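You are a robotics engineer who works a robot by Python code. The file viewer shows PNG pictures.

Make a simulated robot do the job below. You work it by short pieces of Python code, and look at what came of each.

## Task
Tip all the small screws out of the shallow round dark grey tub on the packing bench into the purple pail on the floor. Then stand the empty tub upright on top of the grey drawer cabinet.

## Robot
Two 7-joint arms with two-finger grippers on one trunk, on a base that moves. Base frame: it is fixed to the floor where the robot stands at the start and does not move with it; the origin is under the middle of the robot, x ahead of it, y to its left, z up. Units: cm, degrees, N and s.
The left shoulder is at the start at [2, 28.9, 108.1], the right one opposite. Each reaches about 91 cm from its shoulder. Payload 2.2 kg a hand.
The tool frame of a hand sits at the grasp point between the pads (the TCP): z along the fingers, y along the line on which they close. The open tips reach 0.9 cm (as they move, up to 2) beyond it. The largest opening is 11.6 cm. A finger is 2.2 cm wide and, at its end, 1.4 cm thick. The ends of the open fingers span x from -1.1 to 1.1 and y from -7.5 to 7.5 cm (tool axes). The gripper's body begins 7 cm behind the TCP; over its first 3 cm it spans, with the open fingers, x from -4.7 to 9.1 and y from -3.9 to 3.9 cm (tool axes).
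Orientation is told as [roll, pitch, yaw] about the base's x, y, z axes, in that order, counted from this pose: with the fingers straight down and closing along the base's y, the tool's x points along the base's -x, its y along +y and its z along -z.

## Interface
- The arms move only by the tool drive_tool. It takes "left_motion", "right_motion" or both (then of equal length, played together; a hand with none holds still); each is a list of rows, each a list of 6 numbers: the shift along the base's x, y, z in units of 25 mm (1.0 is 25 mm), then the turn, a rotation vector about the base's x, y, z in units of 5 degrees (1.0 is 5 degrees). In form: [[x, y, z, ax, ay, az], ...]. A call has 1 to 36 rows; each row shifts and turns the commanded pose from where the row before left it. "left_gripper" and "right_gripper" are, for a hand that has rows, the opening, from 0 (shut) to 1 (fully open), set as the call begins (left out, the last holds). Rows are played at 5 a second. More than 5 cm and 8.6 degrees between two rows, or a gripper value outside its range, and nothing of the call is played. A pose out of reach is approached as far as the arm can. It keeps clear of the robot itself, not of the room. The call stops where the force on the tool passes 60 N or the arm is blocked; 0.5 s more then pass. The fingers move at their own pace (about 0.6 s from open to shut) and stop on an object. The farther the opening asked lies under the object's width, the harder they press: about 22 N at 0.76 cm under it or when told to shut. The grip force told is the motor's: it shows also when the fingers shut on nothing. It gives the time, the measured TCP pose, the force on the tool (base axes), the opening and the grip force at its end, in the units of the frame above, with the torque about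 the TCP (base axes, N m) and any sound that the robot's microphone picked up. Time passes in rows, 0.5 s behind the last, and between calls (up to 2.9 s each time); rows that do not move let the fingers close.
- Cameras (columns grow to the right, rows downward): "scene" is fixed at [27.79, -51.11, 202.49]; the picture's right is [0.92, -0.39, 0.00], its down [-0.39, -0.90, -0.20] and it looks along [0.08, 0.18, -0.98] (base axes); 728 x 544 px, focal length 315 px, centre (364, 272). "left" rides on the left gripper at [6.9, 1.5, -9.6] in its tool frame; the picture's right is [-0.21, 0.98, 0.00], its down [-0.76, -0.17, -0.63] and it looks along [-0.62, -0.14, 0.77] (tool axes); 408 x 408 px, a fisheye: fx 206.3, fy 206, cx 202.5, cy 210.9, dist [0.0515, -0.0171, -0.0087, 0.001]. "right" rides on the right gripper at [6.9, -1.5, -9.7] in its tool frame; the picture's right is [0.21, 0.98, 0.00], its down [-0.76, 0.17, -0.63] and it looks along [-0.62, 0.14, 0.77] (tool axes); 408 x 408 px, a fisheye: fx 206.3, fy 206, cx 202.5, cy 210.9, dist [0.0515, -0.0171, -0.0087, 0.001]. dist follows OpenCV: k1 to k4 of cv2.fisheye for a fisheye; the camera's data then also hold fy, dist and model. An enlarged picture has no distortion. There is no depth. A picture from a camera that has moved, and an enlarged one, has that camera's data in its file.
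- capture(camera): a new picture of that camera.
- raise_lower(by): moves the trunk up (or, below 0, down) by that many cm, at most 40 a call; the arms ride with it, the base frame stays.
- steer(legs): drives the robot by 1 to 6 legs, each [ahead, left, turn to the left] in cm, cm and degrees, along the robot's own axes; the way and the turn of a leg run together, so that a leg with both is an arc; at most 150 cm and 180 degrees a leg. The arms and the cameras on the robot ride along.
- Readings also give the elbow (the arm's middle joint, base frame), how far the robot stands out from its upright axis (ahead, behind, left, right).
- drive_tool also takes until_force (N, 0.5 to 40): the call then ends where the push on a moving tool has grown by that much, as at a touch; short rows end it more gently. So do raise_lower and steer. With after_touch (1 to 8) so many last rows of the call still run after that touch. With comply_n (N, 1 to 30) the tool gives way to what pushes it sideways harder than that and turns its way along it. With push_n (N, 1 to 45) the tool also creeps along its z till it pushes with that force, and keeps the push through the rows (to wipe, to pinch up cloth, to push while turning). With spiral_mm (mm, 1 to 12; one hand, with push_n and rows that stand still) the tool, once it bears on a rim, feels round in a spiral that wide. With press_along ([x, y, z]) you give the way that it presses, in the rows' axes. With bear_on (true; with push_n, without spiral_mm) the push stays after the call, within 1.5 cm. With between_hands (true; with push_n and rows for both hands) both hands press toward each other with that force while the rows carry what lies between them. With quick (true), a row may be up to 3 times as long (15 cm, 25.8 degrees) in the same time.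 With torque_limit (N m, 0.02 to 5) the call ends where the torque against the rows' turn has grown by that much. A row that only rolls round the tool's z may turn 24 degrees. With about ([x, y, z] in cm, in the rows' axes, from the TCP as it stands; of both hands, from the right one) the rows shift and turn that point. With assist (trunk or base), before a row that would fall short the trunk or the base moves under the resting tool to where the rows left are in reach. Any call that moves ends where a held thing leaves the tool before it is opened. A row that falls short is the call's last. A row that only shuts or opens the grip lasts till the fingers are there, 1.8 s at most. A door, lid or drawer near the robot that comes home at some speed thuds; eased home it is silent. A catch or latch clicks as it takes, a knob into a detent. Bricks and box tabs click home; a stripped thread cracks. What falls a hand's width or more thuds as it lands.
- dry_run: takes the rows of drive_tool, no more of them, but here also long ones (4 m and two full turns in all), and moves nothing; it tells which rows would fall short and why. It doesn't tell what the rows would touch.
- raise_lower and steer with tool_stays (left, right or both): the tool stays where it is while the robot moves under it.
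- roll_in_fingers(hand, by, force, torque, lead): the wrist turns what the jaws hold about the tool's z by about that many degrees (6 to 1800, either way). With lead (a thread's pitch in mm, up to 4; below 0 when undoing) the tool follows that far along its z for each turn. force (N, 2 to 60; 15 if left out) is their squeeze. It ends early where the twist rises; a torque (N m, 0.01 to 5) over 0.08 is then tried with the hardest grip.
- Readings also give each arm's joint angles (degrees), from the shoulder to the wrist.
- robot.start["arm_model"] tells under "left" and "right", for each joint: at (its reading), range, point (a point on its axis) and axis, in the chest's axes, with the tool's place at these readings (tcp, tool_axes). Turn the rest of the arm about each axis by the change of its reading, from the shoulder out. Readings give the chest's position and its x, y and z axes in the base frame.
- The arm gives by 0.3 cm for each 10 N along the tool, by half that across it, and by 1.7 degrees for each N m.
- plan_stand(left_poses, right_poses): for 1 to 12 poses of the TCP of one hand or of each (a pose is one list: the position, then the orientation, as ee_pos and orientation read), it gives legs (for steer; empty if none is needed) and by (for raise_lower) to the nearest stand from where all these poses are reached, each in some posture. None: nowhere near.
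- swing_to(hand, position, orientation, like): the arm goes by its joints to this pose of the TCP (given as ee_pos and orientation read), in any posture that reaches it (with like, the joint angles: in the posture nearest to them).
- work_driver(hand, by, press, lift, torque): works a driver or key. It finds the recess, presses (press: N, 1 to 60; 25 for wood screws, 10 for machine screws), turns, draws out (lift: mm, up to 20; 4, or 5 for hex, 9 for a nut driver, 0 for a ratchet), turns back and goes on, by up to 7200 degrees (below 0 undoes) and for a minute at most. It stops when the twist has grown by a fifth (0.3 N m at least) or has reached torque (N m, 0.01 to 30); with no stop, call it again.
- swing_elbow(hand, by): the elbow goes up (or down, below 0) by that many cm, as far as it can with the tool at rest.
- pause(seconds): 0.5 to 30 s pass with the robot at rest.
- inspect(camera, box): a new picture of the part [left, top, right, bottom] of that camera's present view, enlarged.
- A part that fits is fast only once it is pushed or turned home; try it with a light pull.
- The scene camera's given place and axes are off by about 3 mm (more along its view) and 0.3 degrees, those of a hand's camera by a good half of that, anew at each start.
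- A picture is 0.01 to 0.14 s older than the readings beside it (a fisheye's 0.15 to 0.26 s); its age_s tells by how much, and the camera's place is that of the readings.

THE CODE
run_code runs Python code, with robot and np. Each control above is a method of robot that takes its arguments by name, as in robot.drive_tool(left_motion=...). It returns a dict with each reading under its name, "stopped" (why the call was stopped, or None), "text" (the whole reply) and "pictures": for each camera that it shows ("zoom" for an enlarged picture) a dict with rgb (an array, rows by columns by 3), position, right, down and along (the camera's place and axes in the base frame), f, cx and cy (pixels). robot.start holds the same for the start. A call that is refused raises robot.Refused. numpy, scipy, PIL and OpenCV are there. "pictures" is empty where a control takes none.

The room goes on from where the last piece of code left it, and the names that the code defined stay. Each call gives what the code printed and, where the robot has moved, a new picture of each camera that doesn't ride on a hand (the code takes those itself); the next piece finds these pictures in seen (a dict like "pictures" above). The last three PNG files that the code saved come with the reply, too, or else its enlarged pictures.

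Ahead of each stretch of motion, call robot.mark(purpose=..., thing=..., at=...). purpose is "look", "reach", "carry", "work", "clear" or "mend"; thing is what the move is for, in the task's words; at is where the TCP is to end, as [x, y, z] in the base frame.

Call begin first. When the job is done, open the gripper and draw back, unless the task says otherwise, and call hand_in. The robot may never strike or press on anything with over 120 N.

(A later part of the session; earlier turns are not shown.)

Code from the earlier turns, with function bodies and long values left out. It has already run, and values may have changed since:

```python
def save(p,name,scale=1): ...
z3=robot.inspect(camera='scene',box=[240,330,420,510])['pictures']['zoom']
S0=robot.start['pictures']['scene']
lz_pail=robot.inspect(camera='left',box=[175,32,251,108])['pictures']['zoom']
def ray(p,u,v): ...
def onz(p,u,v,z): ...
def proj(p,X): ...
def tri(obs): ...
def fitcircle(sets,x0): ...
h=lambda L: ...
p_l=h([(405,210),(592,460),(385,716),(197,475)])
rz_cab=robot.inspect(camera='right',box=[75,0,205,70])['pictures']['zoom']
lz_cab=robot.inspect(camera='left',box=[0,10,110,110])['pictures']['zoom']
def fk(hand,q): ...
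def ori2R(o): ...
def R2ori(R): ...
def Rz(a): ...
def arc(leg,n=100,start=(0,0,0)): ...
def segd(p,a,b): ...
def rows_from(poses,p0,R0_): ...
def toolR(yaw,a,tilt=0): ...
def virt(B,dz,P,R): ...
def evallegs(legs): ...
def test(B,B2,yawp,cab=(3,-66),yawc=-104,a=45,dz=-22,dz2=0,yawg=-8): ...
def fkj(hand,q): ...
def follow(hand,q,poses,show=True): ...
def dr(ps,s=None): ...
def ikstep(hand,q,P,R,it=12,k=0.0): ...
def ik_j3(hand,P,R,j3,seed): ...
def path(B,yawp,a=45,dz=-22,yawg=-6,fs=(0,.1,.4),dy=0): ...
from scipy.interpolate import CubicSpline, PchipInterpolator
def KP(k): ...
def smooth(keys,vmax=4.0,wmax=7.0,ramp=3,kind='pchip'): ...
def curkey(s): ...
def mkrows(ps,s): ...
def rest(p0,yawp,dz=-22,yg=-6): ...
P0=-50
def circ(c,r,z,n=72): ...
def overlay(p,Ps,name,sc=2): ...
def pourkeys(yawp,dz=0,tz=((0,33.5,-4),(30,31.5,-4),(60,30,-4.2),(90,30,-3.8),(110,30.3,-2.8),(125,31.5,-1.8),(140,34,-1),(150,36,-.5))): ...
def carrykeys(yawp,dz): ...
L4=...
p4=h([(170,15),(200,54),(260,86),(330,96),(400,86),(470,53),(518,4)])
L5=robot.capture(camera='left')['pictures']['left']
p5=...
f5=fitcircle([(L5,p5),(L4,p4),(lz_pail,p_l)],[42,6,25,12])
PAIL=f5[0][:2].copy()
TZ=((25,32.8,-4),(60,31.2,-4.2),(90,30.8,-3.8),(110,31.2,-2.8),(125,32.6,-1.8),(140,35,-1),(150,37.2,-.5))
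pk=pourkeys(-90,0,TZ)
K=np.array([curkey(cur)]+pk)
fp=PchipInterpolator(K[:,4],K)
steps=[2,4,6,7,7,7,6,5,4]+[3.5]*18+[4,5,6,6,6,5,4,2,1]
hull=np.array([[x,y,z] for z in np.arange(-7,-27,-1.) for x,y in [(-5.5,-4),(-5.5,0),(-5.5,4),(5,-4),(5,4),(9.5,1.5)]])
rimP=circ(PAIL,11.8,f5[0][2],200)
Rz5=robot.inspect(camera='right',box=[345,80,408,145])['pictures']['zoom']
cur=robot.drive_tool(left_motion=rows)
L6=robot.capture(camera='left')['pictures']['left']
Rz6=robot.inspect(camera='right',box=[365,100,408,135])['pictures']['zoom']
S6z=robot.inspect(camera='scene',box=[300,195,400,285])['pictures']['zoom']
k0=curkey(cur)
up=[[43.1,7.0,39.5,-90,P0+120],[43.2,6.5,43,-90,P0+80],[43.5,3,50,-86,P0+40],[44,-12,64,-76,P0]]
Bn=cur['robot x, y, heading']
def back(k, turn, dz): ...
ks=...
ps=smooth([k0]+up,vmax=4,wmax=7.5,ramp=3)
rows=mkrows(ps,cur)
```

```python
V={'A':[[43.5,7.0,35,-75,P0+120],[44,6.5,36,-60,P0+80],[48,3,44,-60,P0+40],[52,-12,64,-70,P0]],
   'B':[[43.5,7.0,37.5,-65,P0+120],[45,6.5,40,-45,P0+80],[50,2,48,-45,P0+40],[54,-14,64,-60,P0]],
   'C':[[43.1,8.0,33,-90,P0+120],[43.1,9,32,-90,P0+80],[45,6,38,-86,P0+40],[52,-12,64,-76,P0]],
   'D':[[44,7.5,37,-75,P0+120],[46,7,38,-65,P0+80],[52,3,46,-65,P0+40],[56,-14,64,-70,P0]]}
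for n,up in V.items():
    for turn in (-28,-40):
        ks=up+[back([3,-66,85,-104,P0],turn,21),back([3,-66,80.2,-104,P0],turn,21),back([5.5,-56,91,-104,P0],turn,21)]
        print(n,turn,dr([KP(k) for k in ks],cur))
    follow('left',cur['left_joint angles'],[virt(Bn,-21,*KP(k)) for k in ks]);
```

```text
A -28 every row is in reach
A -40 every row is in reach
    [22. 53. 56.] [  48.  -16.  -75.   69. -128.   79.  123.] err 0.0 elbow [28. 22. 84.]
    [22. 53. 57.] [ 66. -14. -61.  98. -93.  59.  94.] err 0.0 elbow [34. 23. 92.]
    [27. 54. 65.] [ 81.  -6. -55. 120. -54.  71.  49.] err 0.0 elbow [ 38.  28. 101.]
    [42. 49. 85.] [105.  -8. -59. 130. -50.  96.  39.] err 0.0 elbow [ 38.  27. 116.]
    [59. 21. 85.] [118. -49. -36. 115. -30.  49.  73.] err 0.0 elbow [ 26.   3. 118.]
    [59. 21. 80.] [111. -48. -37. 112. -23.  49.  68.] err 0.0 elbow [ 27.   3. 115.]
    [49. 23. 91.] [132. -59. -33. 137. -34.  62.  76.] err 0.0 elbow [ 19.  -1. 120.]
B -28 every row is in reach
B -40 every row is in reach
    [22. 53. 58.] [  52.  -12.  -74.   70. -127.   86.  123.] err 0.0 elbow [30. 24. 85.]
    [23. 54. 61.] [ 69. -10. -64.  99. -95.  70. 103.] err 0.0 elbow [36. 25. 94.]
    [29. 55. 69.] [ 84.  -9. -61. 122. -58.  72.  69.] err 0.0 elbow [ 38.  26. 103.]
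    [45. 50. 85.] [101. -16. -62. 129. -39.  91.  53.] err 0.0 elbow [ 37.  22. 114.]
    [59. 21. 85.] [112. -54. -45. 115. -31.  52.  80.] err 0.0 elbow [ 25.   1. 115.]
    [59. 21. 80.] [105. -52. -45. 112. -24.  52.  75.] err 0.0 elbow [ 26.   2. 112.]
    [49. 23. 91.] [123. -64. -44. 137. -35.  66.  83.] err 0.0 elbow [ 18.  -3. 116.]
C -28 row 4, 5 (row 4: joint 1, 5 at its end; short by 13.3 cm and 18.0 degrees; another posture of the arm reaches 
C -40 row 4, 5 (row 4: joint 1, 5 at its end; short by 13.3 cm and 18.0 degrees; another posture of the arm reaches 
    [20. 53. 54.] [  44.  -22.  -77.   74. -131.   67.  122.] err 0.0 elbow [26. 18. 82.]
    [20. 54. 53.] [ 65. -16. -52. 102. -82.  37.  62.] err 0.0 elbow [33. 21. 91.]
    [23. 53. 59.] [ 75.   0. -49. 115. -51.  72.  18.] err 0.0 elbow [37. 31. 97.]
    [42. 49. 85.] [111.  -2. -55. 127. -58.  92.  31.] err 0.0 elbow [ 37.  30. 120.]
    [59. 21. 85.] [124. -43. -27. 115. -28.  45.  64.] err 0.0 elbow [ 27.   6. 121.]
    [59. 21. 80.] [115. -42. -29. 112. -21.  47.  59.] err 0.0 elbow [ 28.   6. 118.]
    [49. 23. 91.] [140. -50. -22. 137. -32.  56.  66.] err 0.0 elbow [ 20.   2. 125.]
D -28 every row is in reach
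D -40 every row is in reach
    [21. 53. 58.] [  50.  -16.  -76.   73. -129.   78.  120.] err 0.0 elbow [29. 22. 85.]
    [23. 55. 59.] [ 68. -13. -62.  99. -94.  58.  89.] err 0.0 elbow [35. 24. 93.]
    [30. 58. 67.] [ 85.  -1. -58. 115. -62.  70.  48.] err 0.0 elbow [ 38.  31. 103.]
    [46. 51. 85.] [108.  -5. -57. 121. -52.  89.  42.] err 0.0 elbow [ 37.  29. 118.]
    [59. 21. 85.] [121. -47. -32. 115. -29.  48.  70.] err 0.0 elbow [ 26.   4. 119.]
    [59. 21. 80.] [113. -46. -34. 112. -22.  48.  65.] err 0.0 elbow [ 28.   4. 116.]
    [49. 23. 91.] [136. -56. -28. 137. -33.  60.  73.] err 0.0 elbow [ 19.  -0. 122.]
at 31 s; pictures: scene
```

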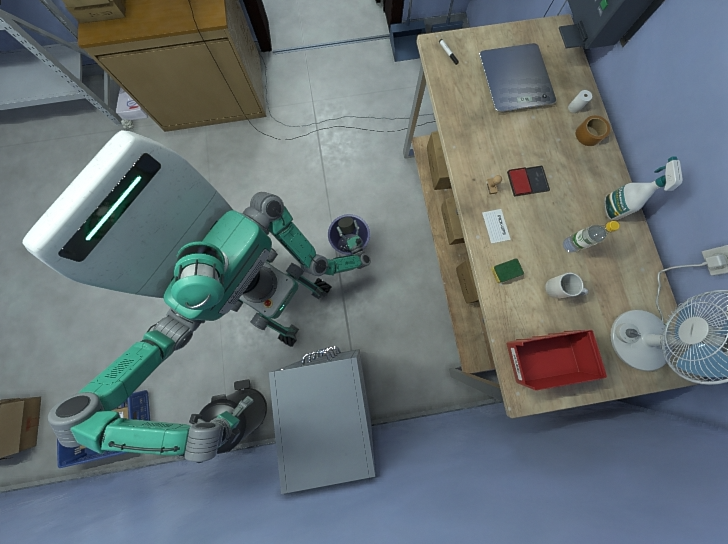

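```python
up=[[43.8,7.2,37.2,-74,P0+120],[45.5,6.8,38.2,-63,P0+80],[51.5,3,46,-64,P0+40],[55,-16,64,-72,P0]]
ps=smooth([k0]+up,vmax=4,wmax=7.5,ramp=3);rows=mkrows(ps,cur);print(len(rows))
tail=[KP(back(k,-28,21)) for k in ([3,-66,85,-104,P0],[3,-66,80.2,-104,P0],[5.5,-56,91,-104,P0])]
t=robot.dry_run(left_motion=mkrows(ps+tail,cur))['text'];print(t)
if 'every row' in t:
    robot.mark(purpose='carry',thing='empty tub, to the top of the grey drawer cabinet',at=[3,-66,80.5])
    cur=robot.drive_tool(left_motion=rows);print(cur['text'])
    L7=robot.capture(camera='left')['pictures']['left'];save(L7,'a.png',2)
    c=proj(S0,np.array(cur['left_ee_pos']))[0]
    S7z=robot.inspect(camera='scene',box=[int(c[0]-25),int(c[1]-25),int(c[0]+25),int(c[1]+25)])['pictures']['zoom'];save(S7z,'b.png',1.5)
    S7p=robot.inspect(camera='scene',box=[300,195,400,285])['pictures']['zoom'];save(S7p,'c.png',1.5)
```

```text
26
every row is in reach
time_s: 36.9
left_ee_pos: [55.04, -15.98, 63.8]
left_orientation: [0.3, -50.1, -72.2]
left_wrist_force: [1.2, 0.2, -0.3]
left_moment: [0.02, -0.02, 0.01]
left_opening: 8.16
left_grasp_force: 19.5
left_joint angles: [106.4, -8.7, -58.2, 121.1, -50.0, 90.4, 43.9]
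left_elbow: [30.07, -20.84, 95.89]
right_ee_pos: [-19.27, -58.65, 96.71]
right_orientation: [0.2, 0.1, -56.0]
right_wrist_force: [-0.1, 0.1, -0.4]
right_moment: [0.0, -0.02, -0.01]
right_opening: 11.42
right_grasp_force: 0.1
right_joint angles: [170.0, 37.8, 27.1, 100.2, -38.0, -88.8, 27.6]
right_elbow: [-48.23, -40.49, 115.82]
left joints allow a turn about the tool's z of: [250.0, -270.0]
trunk travel left (down, up): [-1.4, 47.6]
robot x, y, heading: [-12.21, -4.82, -55.8]
stands out: [50.8, 31.3, 59.8, 58.4]
chest position: [-12.19, -4.72, 86.93]
chest axes: [[0.5599, -0.8286, -0.0035], [0.8286, 0.5599, 0.0006], [0.0014, -0.0032, 1.0]]
at 37 s; pictures: scene, a.png, b.png, c.png
```

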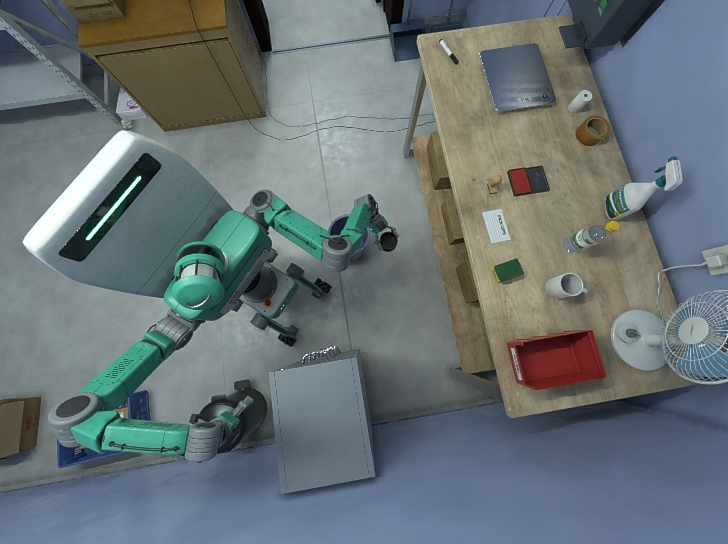

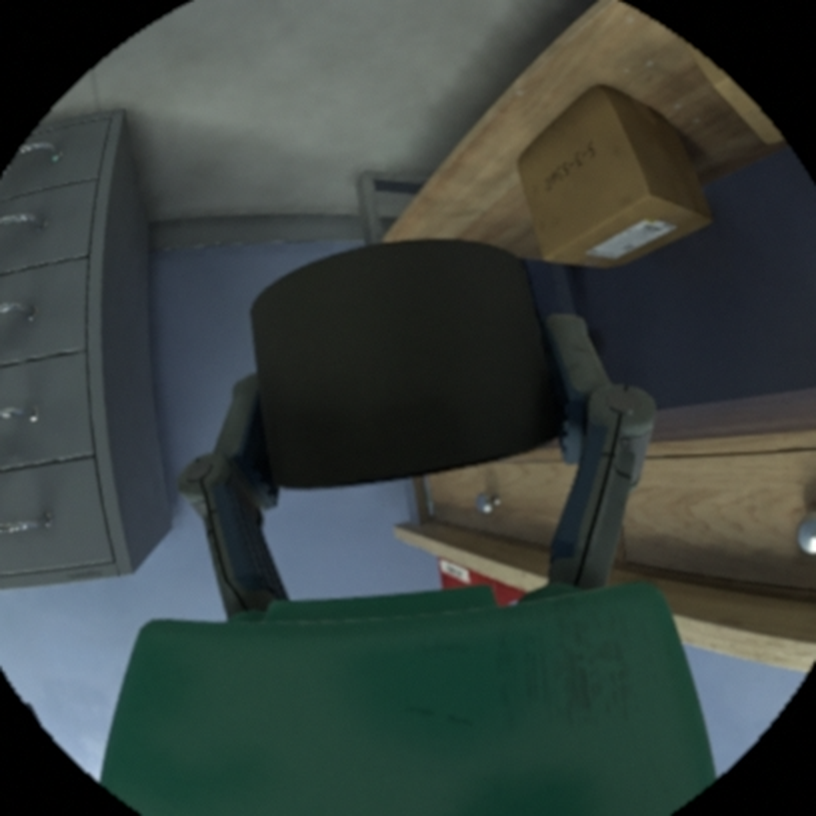

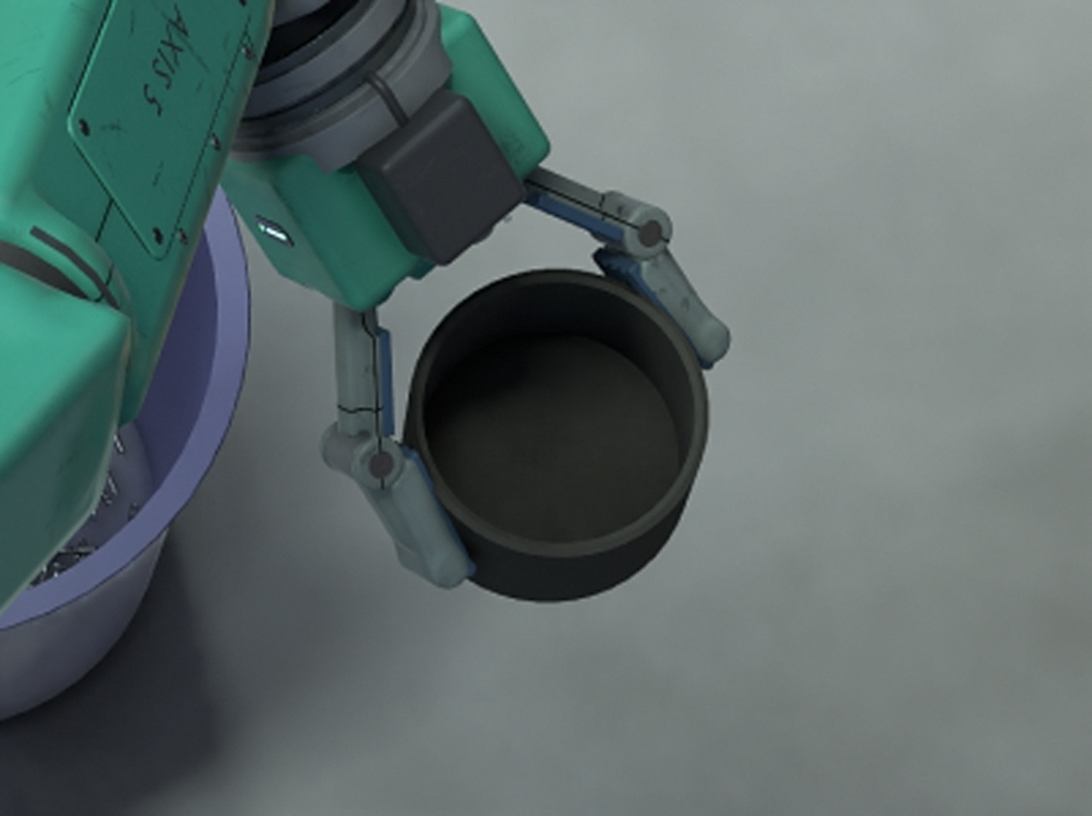

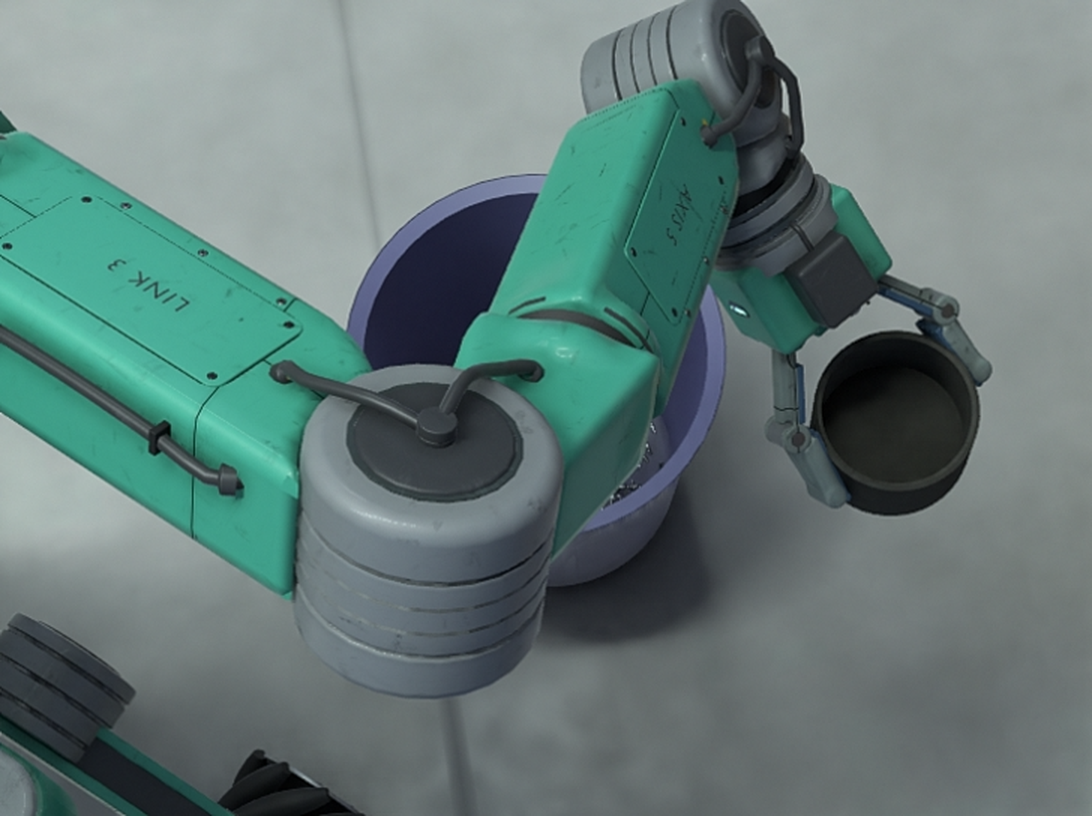

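```python
tail=[KP(back(k,-30,22)) for k in ([3,-67,84,-104,P0],[3,-67,80.0,-104,P0],[5.5,-57,91,-104,P0])]
t=robot.dry_run(left_motion=mkrows(tail,cur))['text'];print(t)
if 'every row' in t:
    robot.mark(purpose='carry',thing='empty tub, to the top of the grey drawer cabinet',at=[3,-67,80.5])
    cur=robot.raise_lower(by=22);print(cur['stopped'],cur['left_ee_pos'])
    cur=robot.steer(legs=[[0,0,-30]]);print(cur['text'])
    L8=robot.capture(camera='left')['pictures']['left'];save(L8,'a.png',2)
    c=proj(S0,np.array(cur['left_ee_pos']))[0]
    S8z=robot.inspect(camera='scene',box=[int(c[0]-25),int(c[1]-25),int(c[0]+25),int(c[1]+25)])['pictures']['zoom'];save(S8z,'b.png',1.5)
    S8p=robot.inspect(camera='scene',box=[300,195,400,285])['pictures']['zoom'];save(S8p,'c.png',1.5)
```

```text
every row is in reach
None [55.14, -15.93, 85.87]
time_s: 42.2
left_ee_pos: [40.91, -47.5, 85.88]
left_orientation: [0.3, -50.0, -101.4]
left_wrist_force: [1.0, 0.2, -0.1]
left_moment: [-0.03, -0.01, -0.01]
left_opening: 8.16
left_grasp_force: 19.3
left_joint angles: [106.4, -8.6, -58.3, 121.1, -50.1, 90.6, 43.9]
left_elbow: [16.7, -39.42, 117.83]
right_ee_pos: [-44.87, -48.38, 118.62]
right_orientation: [0.1, 0.2, -85.1]
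right_wrist_force: [0.0, 0.0, 0.4]
right_moment: [-0.01, -0.02, 0.02]
right_opening: 11.42
right_grasp_force: 0.0
right_joint angles: [170.2, 37.8, 27.1, 100.2, -37.9, -88.9, 27.6]
right_elbow: [-61.3, -18.55, 137.62]
trunk travel left (down, up): [-23.4, 25.6]
robot x, y, heading: [-12.05, -4.38, -85.2]
stands out: [50.8, 30.1, 59.8, 58.4]
chest position: [-12.25, -4.87, 108.94]
chest axes: [[0.0835, -0.9965, -0.0036], [0.9965, 0.0835, 0.0006], [-0.0003, -0.0036, 1.0]]
at 42 s; pictures: scene, a.png, b.png, c.png
```

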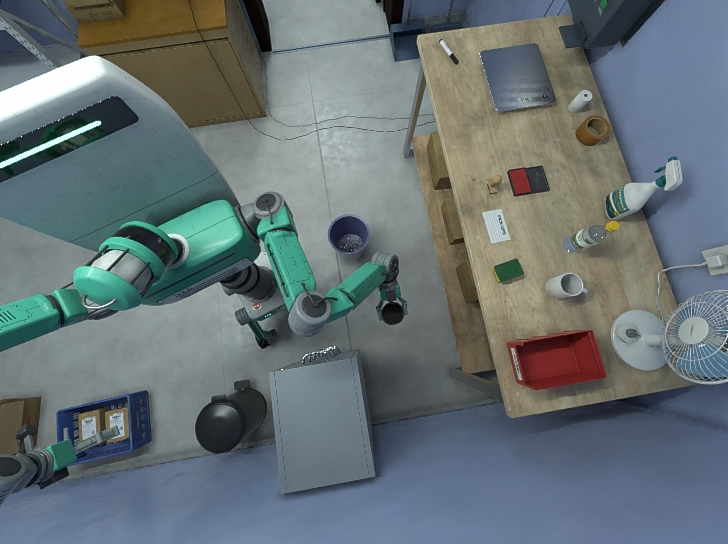

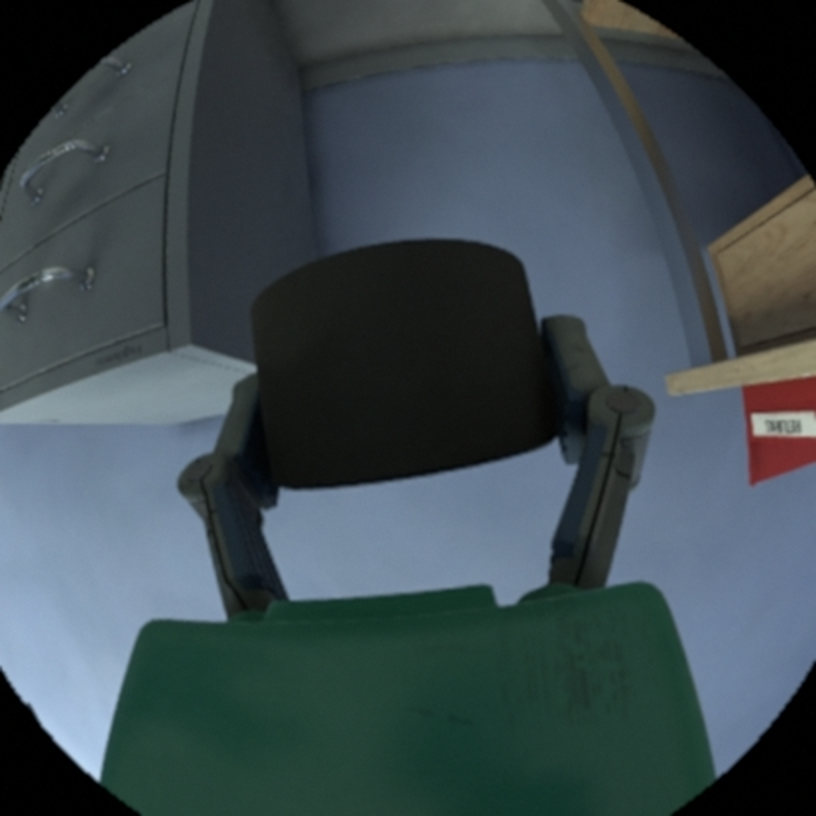

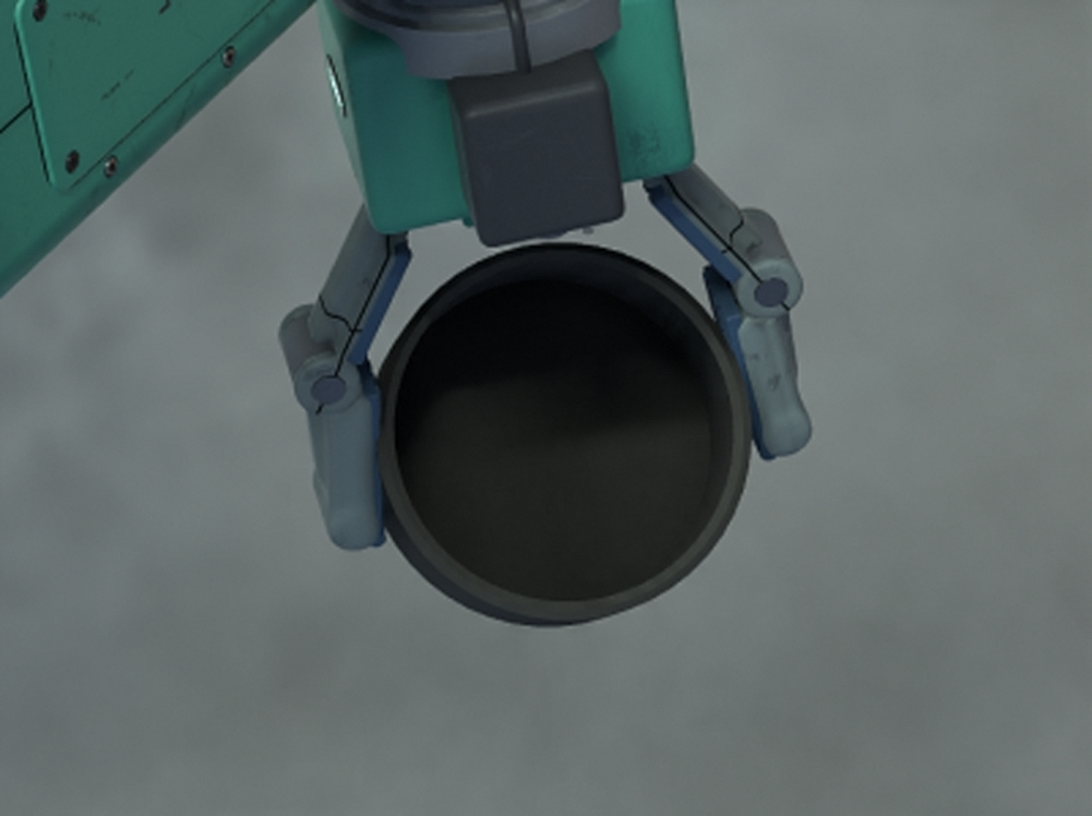

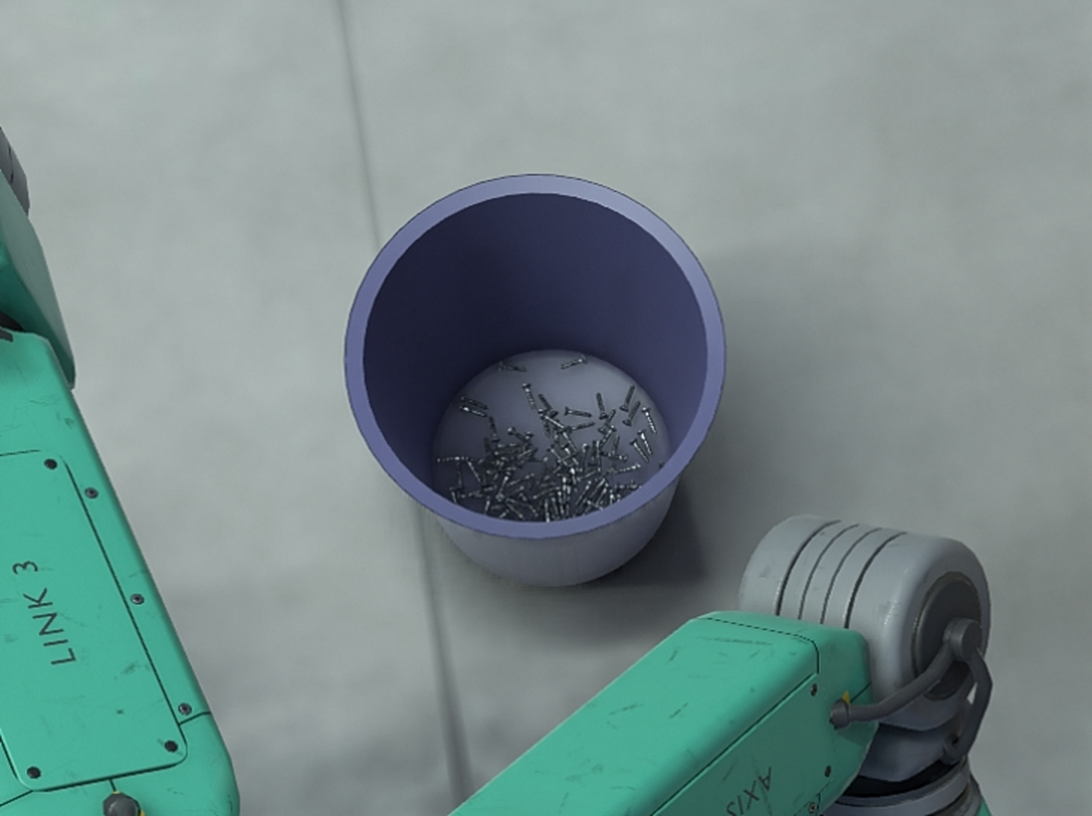

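```python
cc=tri([(L8,95,173),(z3,443,83),(rz_cab,292,108),(lz_cab,132,288)]);print(cc)
assert abs(cc[0][2]-77.6)<0.7
ps=smooth([curkey(cur),[18,-61,85.3,-103,P0],[3,-67,82.3,-104,P0]],vmax=4,ramp=3)
rows=mkrows(ps,cur)
tail=[KP(k) for k in ([3,-67,79.8,-104,P0],[5.5,-57,91,-104,P0])]
t=robot.dry_run(left_motion=mkrows(ps+tail,cur))['text'];print(len(rows),t)
if 'every row' in t:
    robot.mark(purpose='carry',thing='empty tub, to the top of the grey drawer cabinet',at=[3,-67,80.5])
    cur=robot.drive_tool(left_motion=rows);print(cur['stopped'],cur['left_ee_pos'],cur['left_orientation'],cur['left_wrist_force'])
    if cur['stopped'] is None:
        cur=robot.drive_tool(left_motion=[[0,0,-0.16,0,0,0]]*3+[[0,0,-0.07,0,0,0]]*8,until_force=3);print(cur['text'])
    L9=robot.capture(camera='left')['pictures']['left'];save(L9,'a.png',2)
    R9=robot.capture(camera='right')['pictures']['right'];c=proj(R9,np.array(cur['left_ee_pos']))[0];print(c)
    save(R9,'b.png',2)
    c=proj(S0,np.array(cur['left_ee_pos']))[0]
    S9z=robot.inspect(camera='scene',box=[int(c[0]-35),int(c[1]-35),int(c[0]+35),int(c[1]+35)])['pictures']['zoom'];save(S9z,'c.png',1.5)
```

```text
(array([ 21.73374771, -57.33093353,  77.86858918]), [np.float64(0.13147906879216897), np.float64(0.13135668565369873), np.float64(0.053099517709358196), np.float64(0.17639136279746437)])
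14 every row is in reach
None [2.9, -67.05, 82.27] [0.0, -49.8, -103.9] [-0.3, 0.1, 0.1]
time_s: 47.5
left_ee_pos: [2.92, -66.98, 81.15]
left_orientation: [0.0, -49.8, -103.9]
left_wrist_force: [-0.7, -0.2, 0.3]
left_moment: [0.0, -0.01, -0.05]
left_opening: 8.16
left_grasp_force: 19.5
left_joint angles: [121.3, -11.9, 10.6, 99.1, -1.1, 28.5, -3.4]
left_elbow: [11.36, -36.39, 124.88]
right_ee_pos: [-44.92, -48.41, 118.59]
right_orientation: [0.1, 0.2, -85.1]
right_wrist_force: [-0.8, 0.7, 0.2]
right_moment: [0.01, -0.01, 0.03]
right_opening: 11.42
right_grasp_force: 0.1
right_joint angles: [170.2, 37.6, 27.2, 100.4, -37.9, -88.9, 27.8]
right_elbow: [-61.23, -18.54, 137.7]
left joints allow a turn about the tool's z of: [30.0, -330.0]
trunk travel left (down, up): [-23.3, 25.7]
robot x, y, heading: [-12.05, -4.38, -85.2]
stands out: [67.2, 30.1, 35.4, 58.6]
chest position: [-12.42, -4.91, 108.95]
chest axes: [[0.0845, -0.9964, -0.0038], [0.9964, 0.0845, 0.0022], [-0.0019, -0.0039, 1.0]]
stopped in row 5 (left hand): the force on the tool changed by as much as was asked; the commanded pose now lies on the row's line, as far along as the tool got
[323.26053325 212.61719988]
at 48 s; pictures: scene, a.png, b.png, c.png
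```

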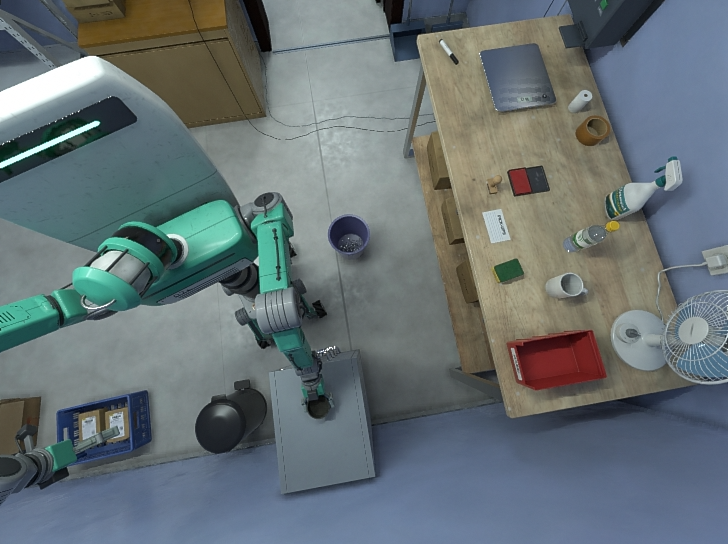

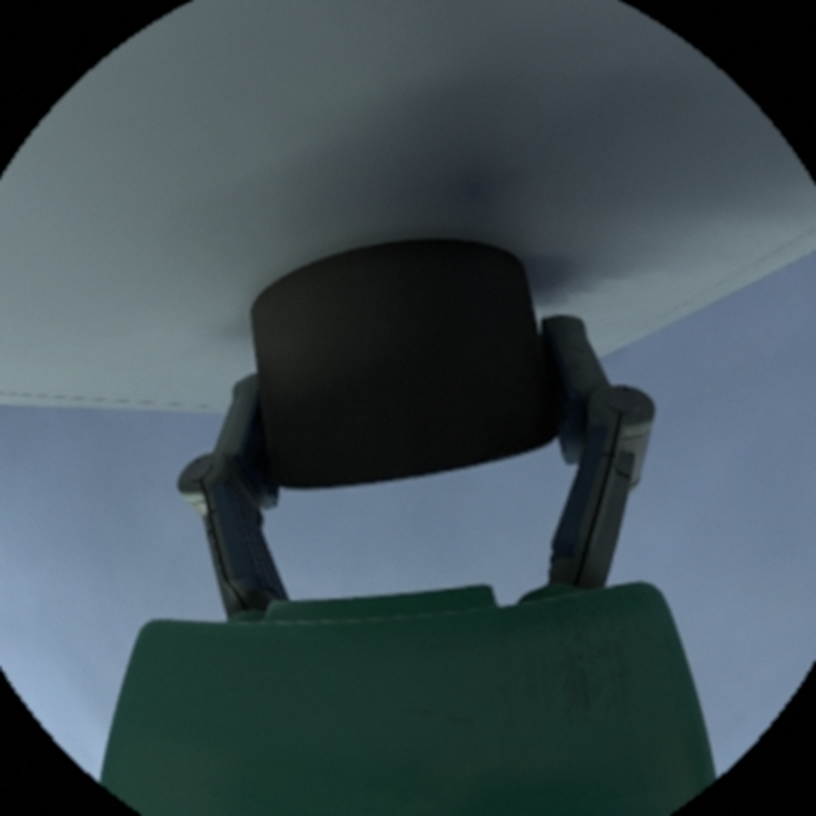

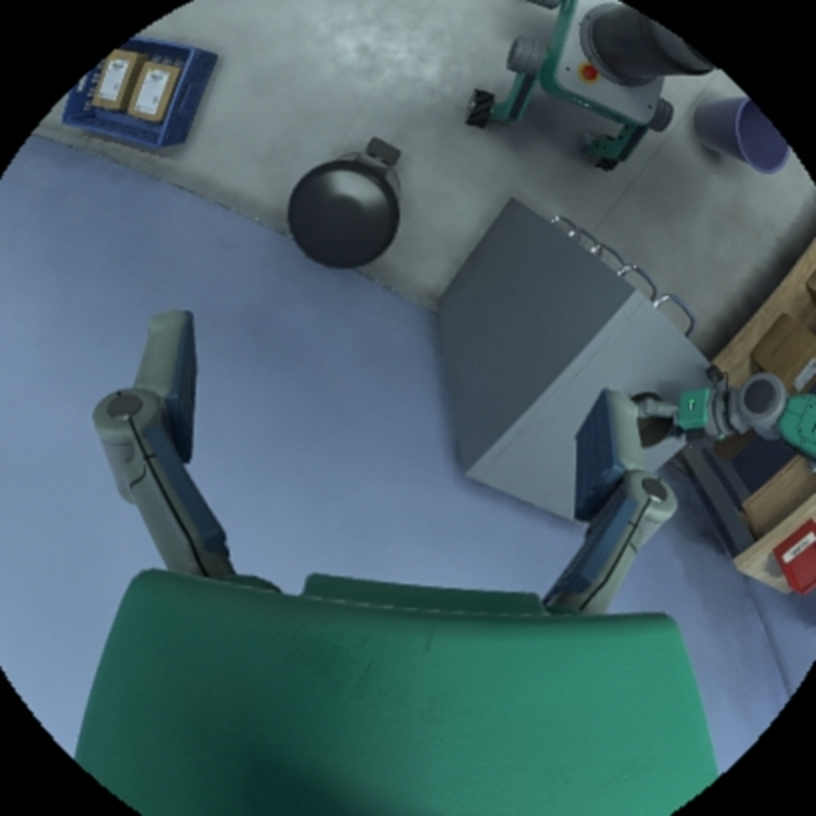

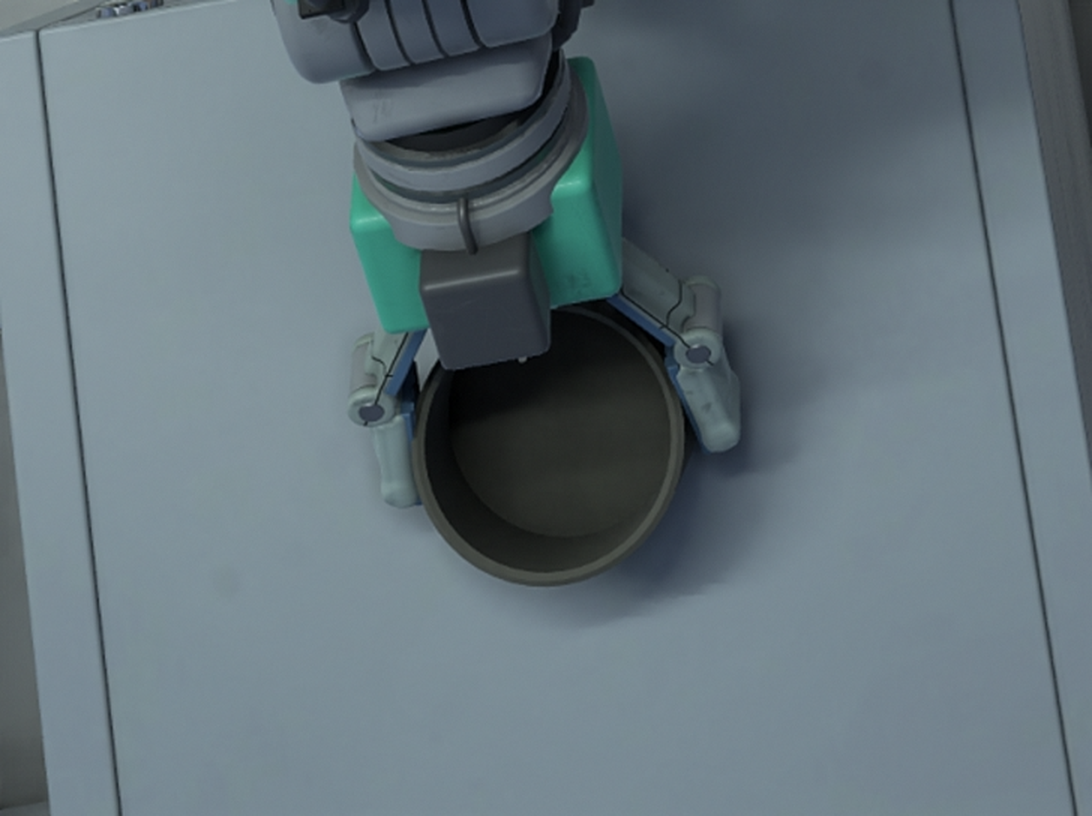

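```python
k0=curkey(cur)
ps=smooth([k0,[4.6,-60.3,87.5,-104,P0],[8.5,-51,98,-102,P0]],vmax=3.8,ramp=2)
rows=[[0.]*6]*4+mkrows(ps,cur)
t=robot.dry_run(left_motion=rows)['text'];print(len(rows),t)
if 'every row' in t:
    robot.mark(purpose='clear',thing='empty tub on the grey drawer cabinet',at=[8.5,-51,98])
    cur=robot.drive_tool(left_motion=rows,left_gripper=1.0);print(cur['text'])
    L10=robot.capture(camera='left')['pictures']['left'];save(L10,'a.png',2)
    save(robot.inspect(camera='right',box=[290,175,360,245])['pictures']['zoom'],'b.png',2)
    save(robot.inspect(camera='scene',box=[int(c[0]-35),int(c[1]-35),int(c[0]+35),int(c[1]+35)])['pictures']['zoom'],'c.png',1.5)
```

```text
13 every row is in reach
time_s: 51.2
left_ee_pos: [8.58, -50.91, 97.98]
left_orientation: [0.2, -50.4, -102.3]
left_wrist_force: [-0.1, -0.2, 0.7]
left_moment: [0.02, 0.04, -0.03]
left_opening: 11.42
left_grasp_force: 0.1
left_joint angles: [158.1, -2.8, 13.6, 137.4, -1.8, 29.8, -2.6]
left_elbow: [15.6, -20.39, 141.63]
right_ee_pos: [-44.92, -48.41, 118.61]
right_orientation: [0.1, 0.2, -85.1]
right_wrist_force: [0.7, 0.0, 0.3]
right_moment: [0.03, 0.02, -0.02]
right_opening: 11.42
right_grasp_force: 0.0
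right_joint angles: [170.0, 37.6, 27.2, 100.2, -37.9, -88.9, 27.6]
right_elbow: [-61.16, -18.36, 137.58]
left joints allow a turn about the tool's z of: [60.0, -310.0]
trunk travel left (down, up): [-23.3, 25.7]
robot x, y, heading: [-12.05, -4.38, -85.2]
stands out: [51.5, 30.1, 34.7, 58.5]
chest position: [-12.47, -4.85, 109.1]
chest axes: [[0.0845, -0.9964, -0.003], [0.9964, 0.0844, 0.0017], [-0.0014, -0.0031, 1.0]]
at 51 s; pictures: scene, a.png, b.png, c.png
```

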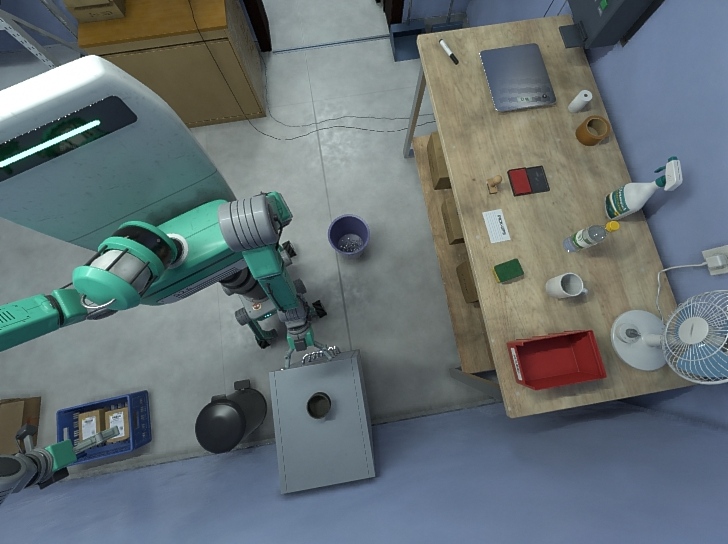

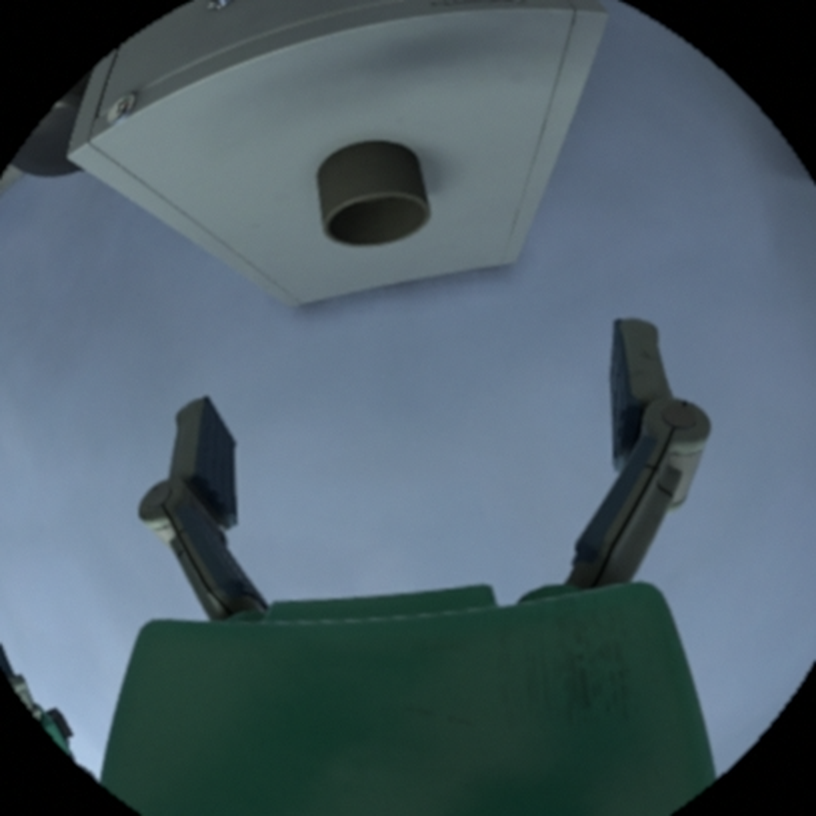

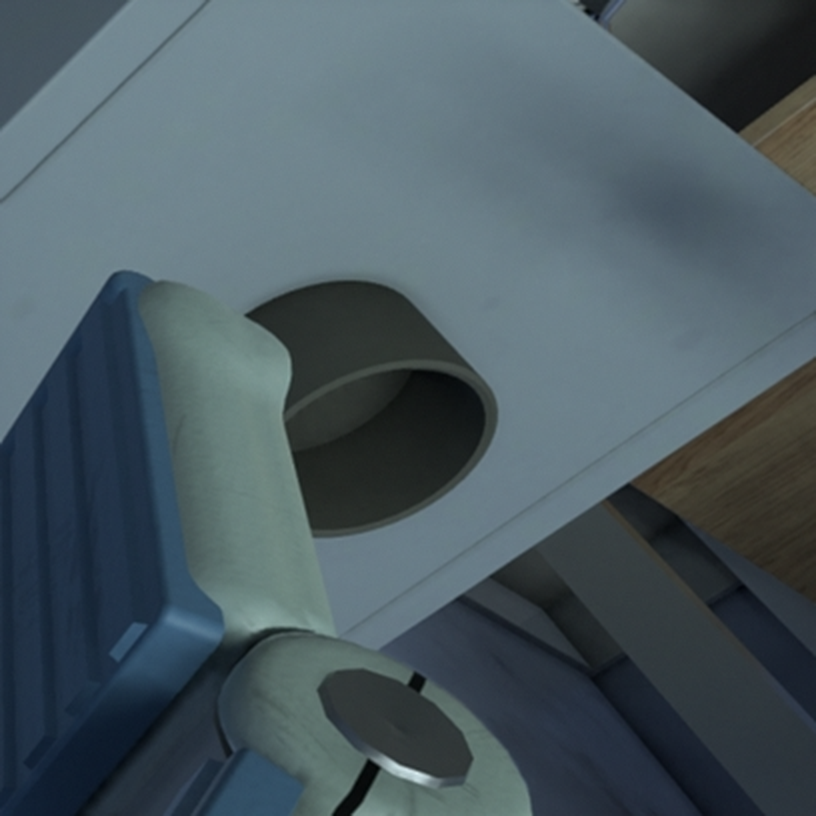

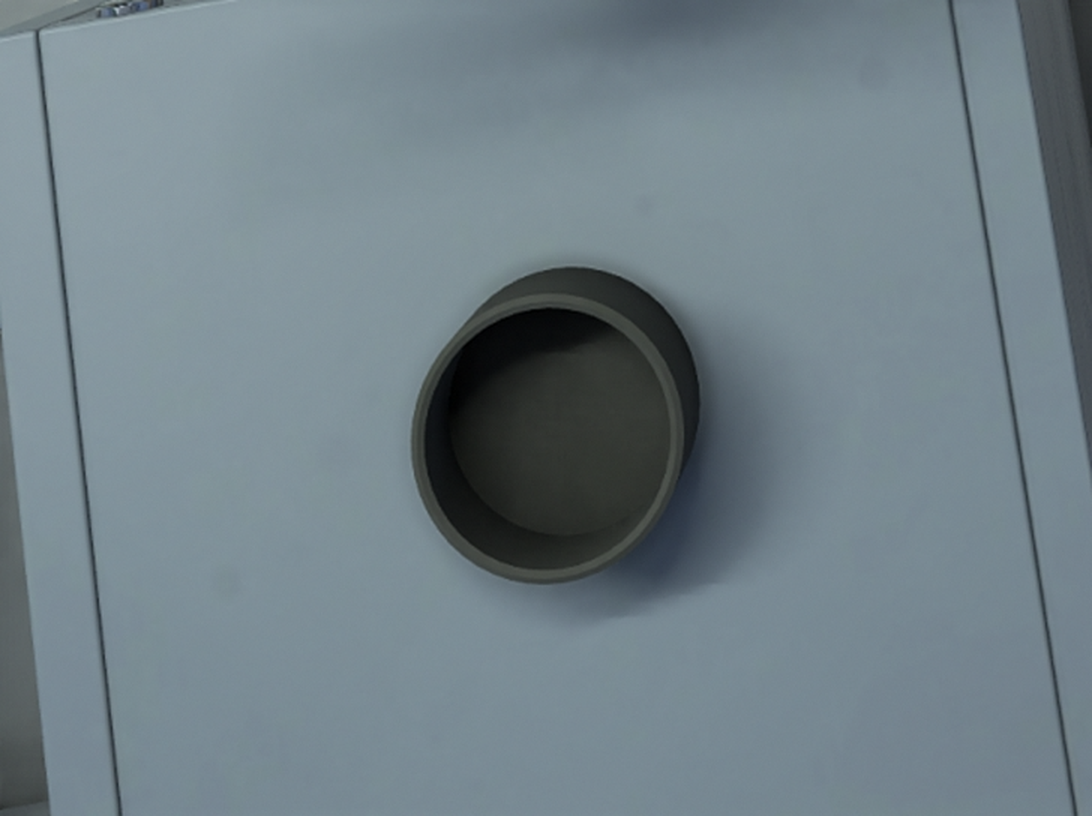

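```python
save(robot.inspect(camera='scene',box=[285,225,445,350])['pictures']['zoom'],'a.png',1.5)
save(robot.inspect(camera='scene',box=[300,115,480,245])['pictures']['zoom'],'b.png',1.5)
save(robot.inspect(camera='right',box=[335,35,400,100])['pictures']['zoom'],'c.png',2)
```

```text
at 51 s; pictures: a.png, b.png, c.png
```

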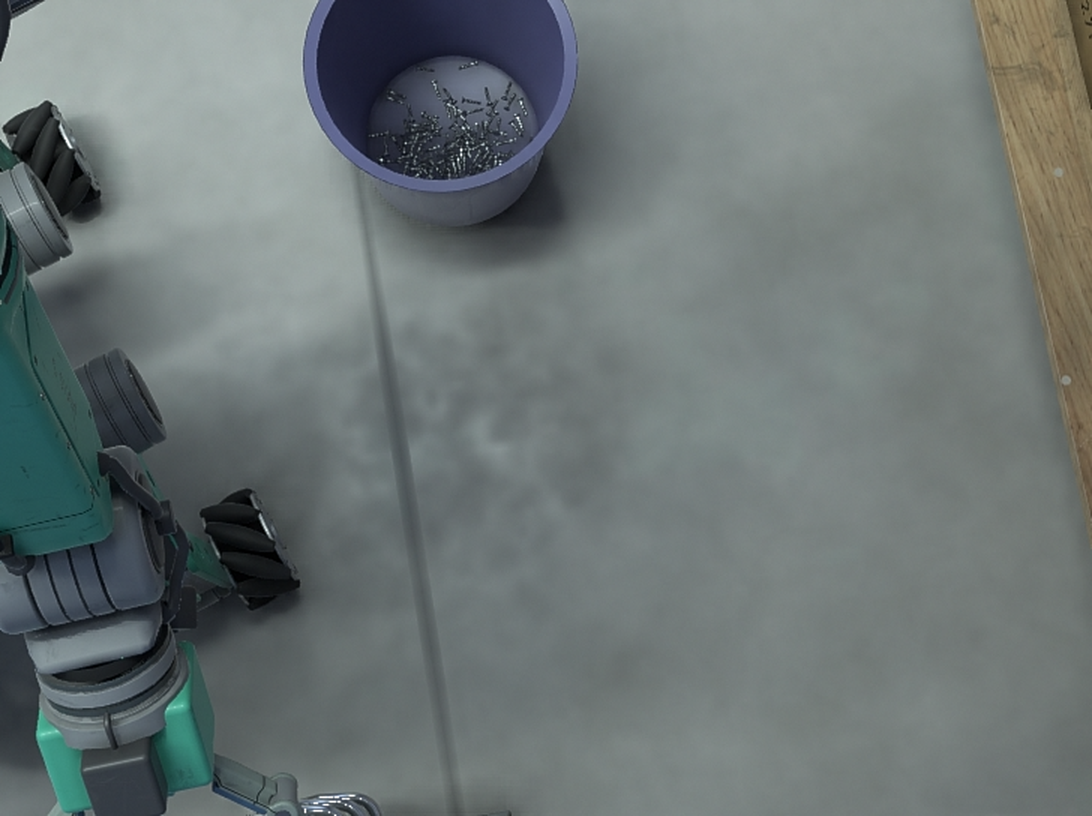

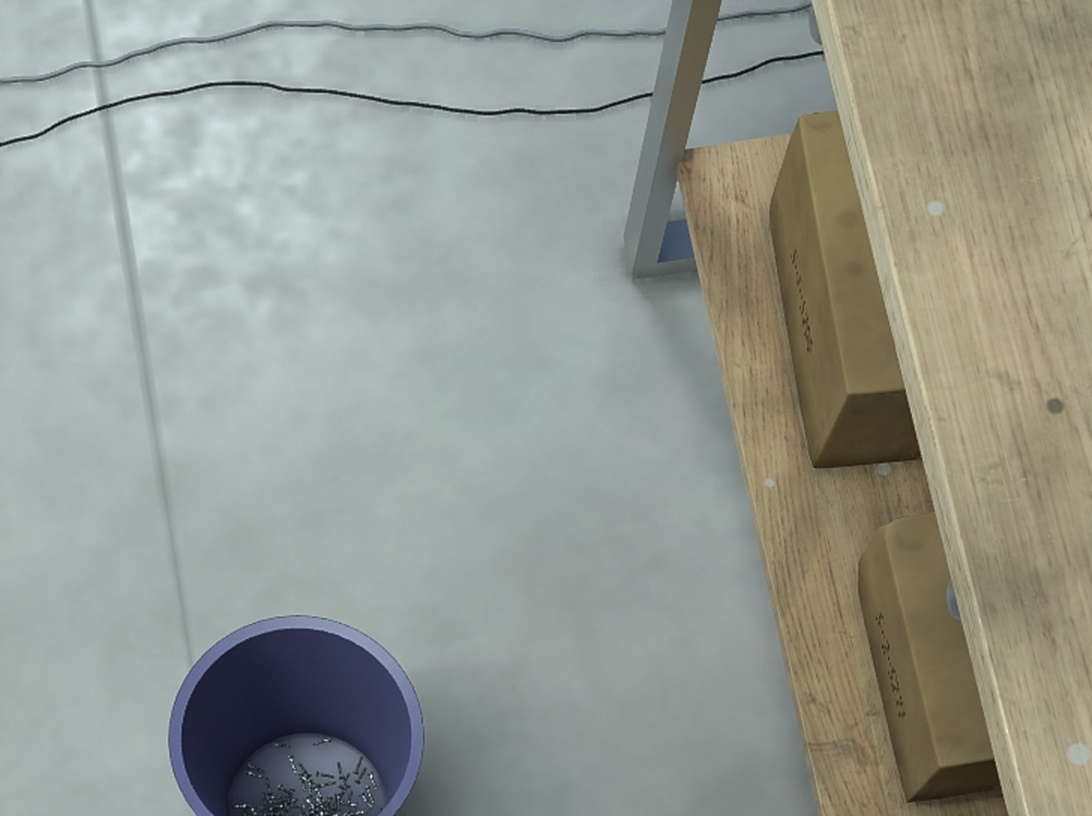

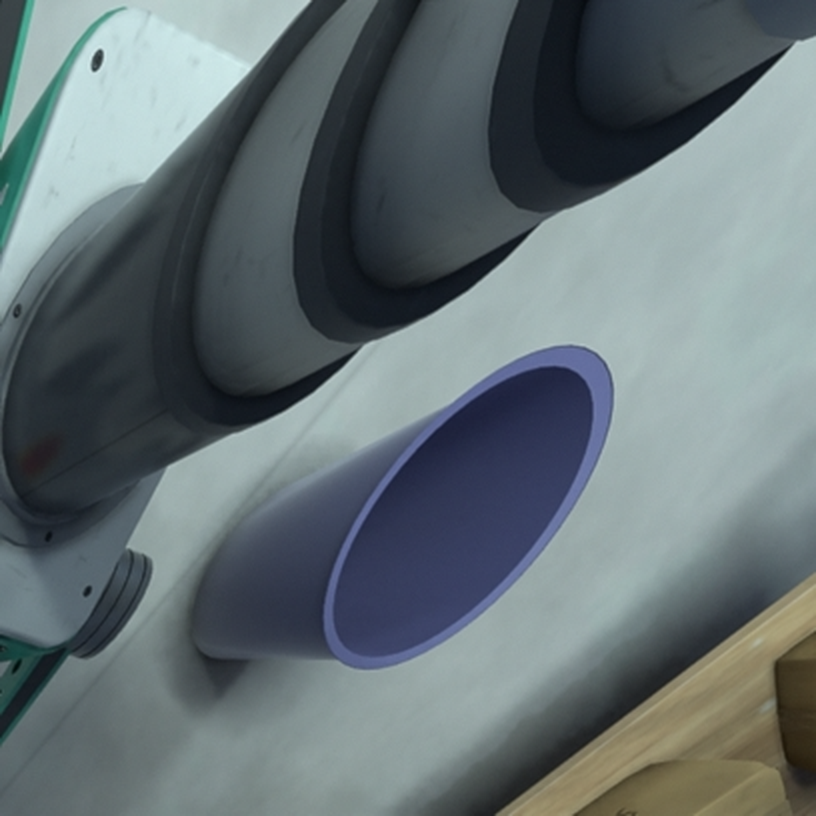

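Request:
hand_in()

```text
Handed in.
```

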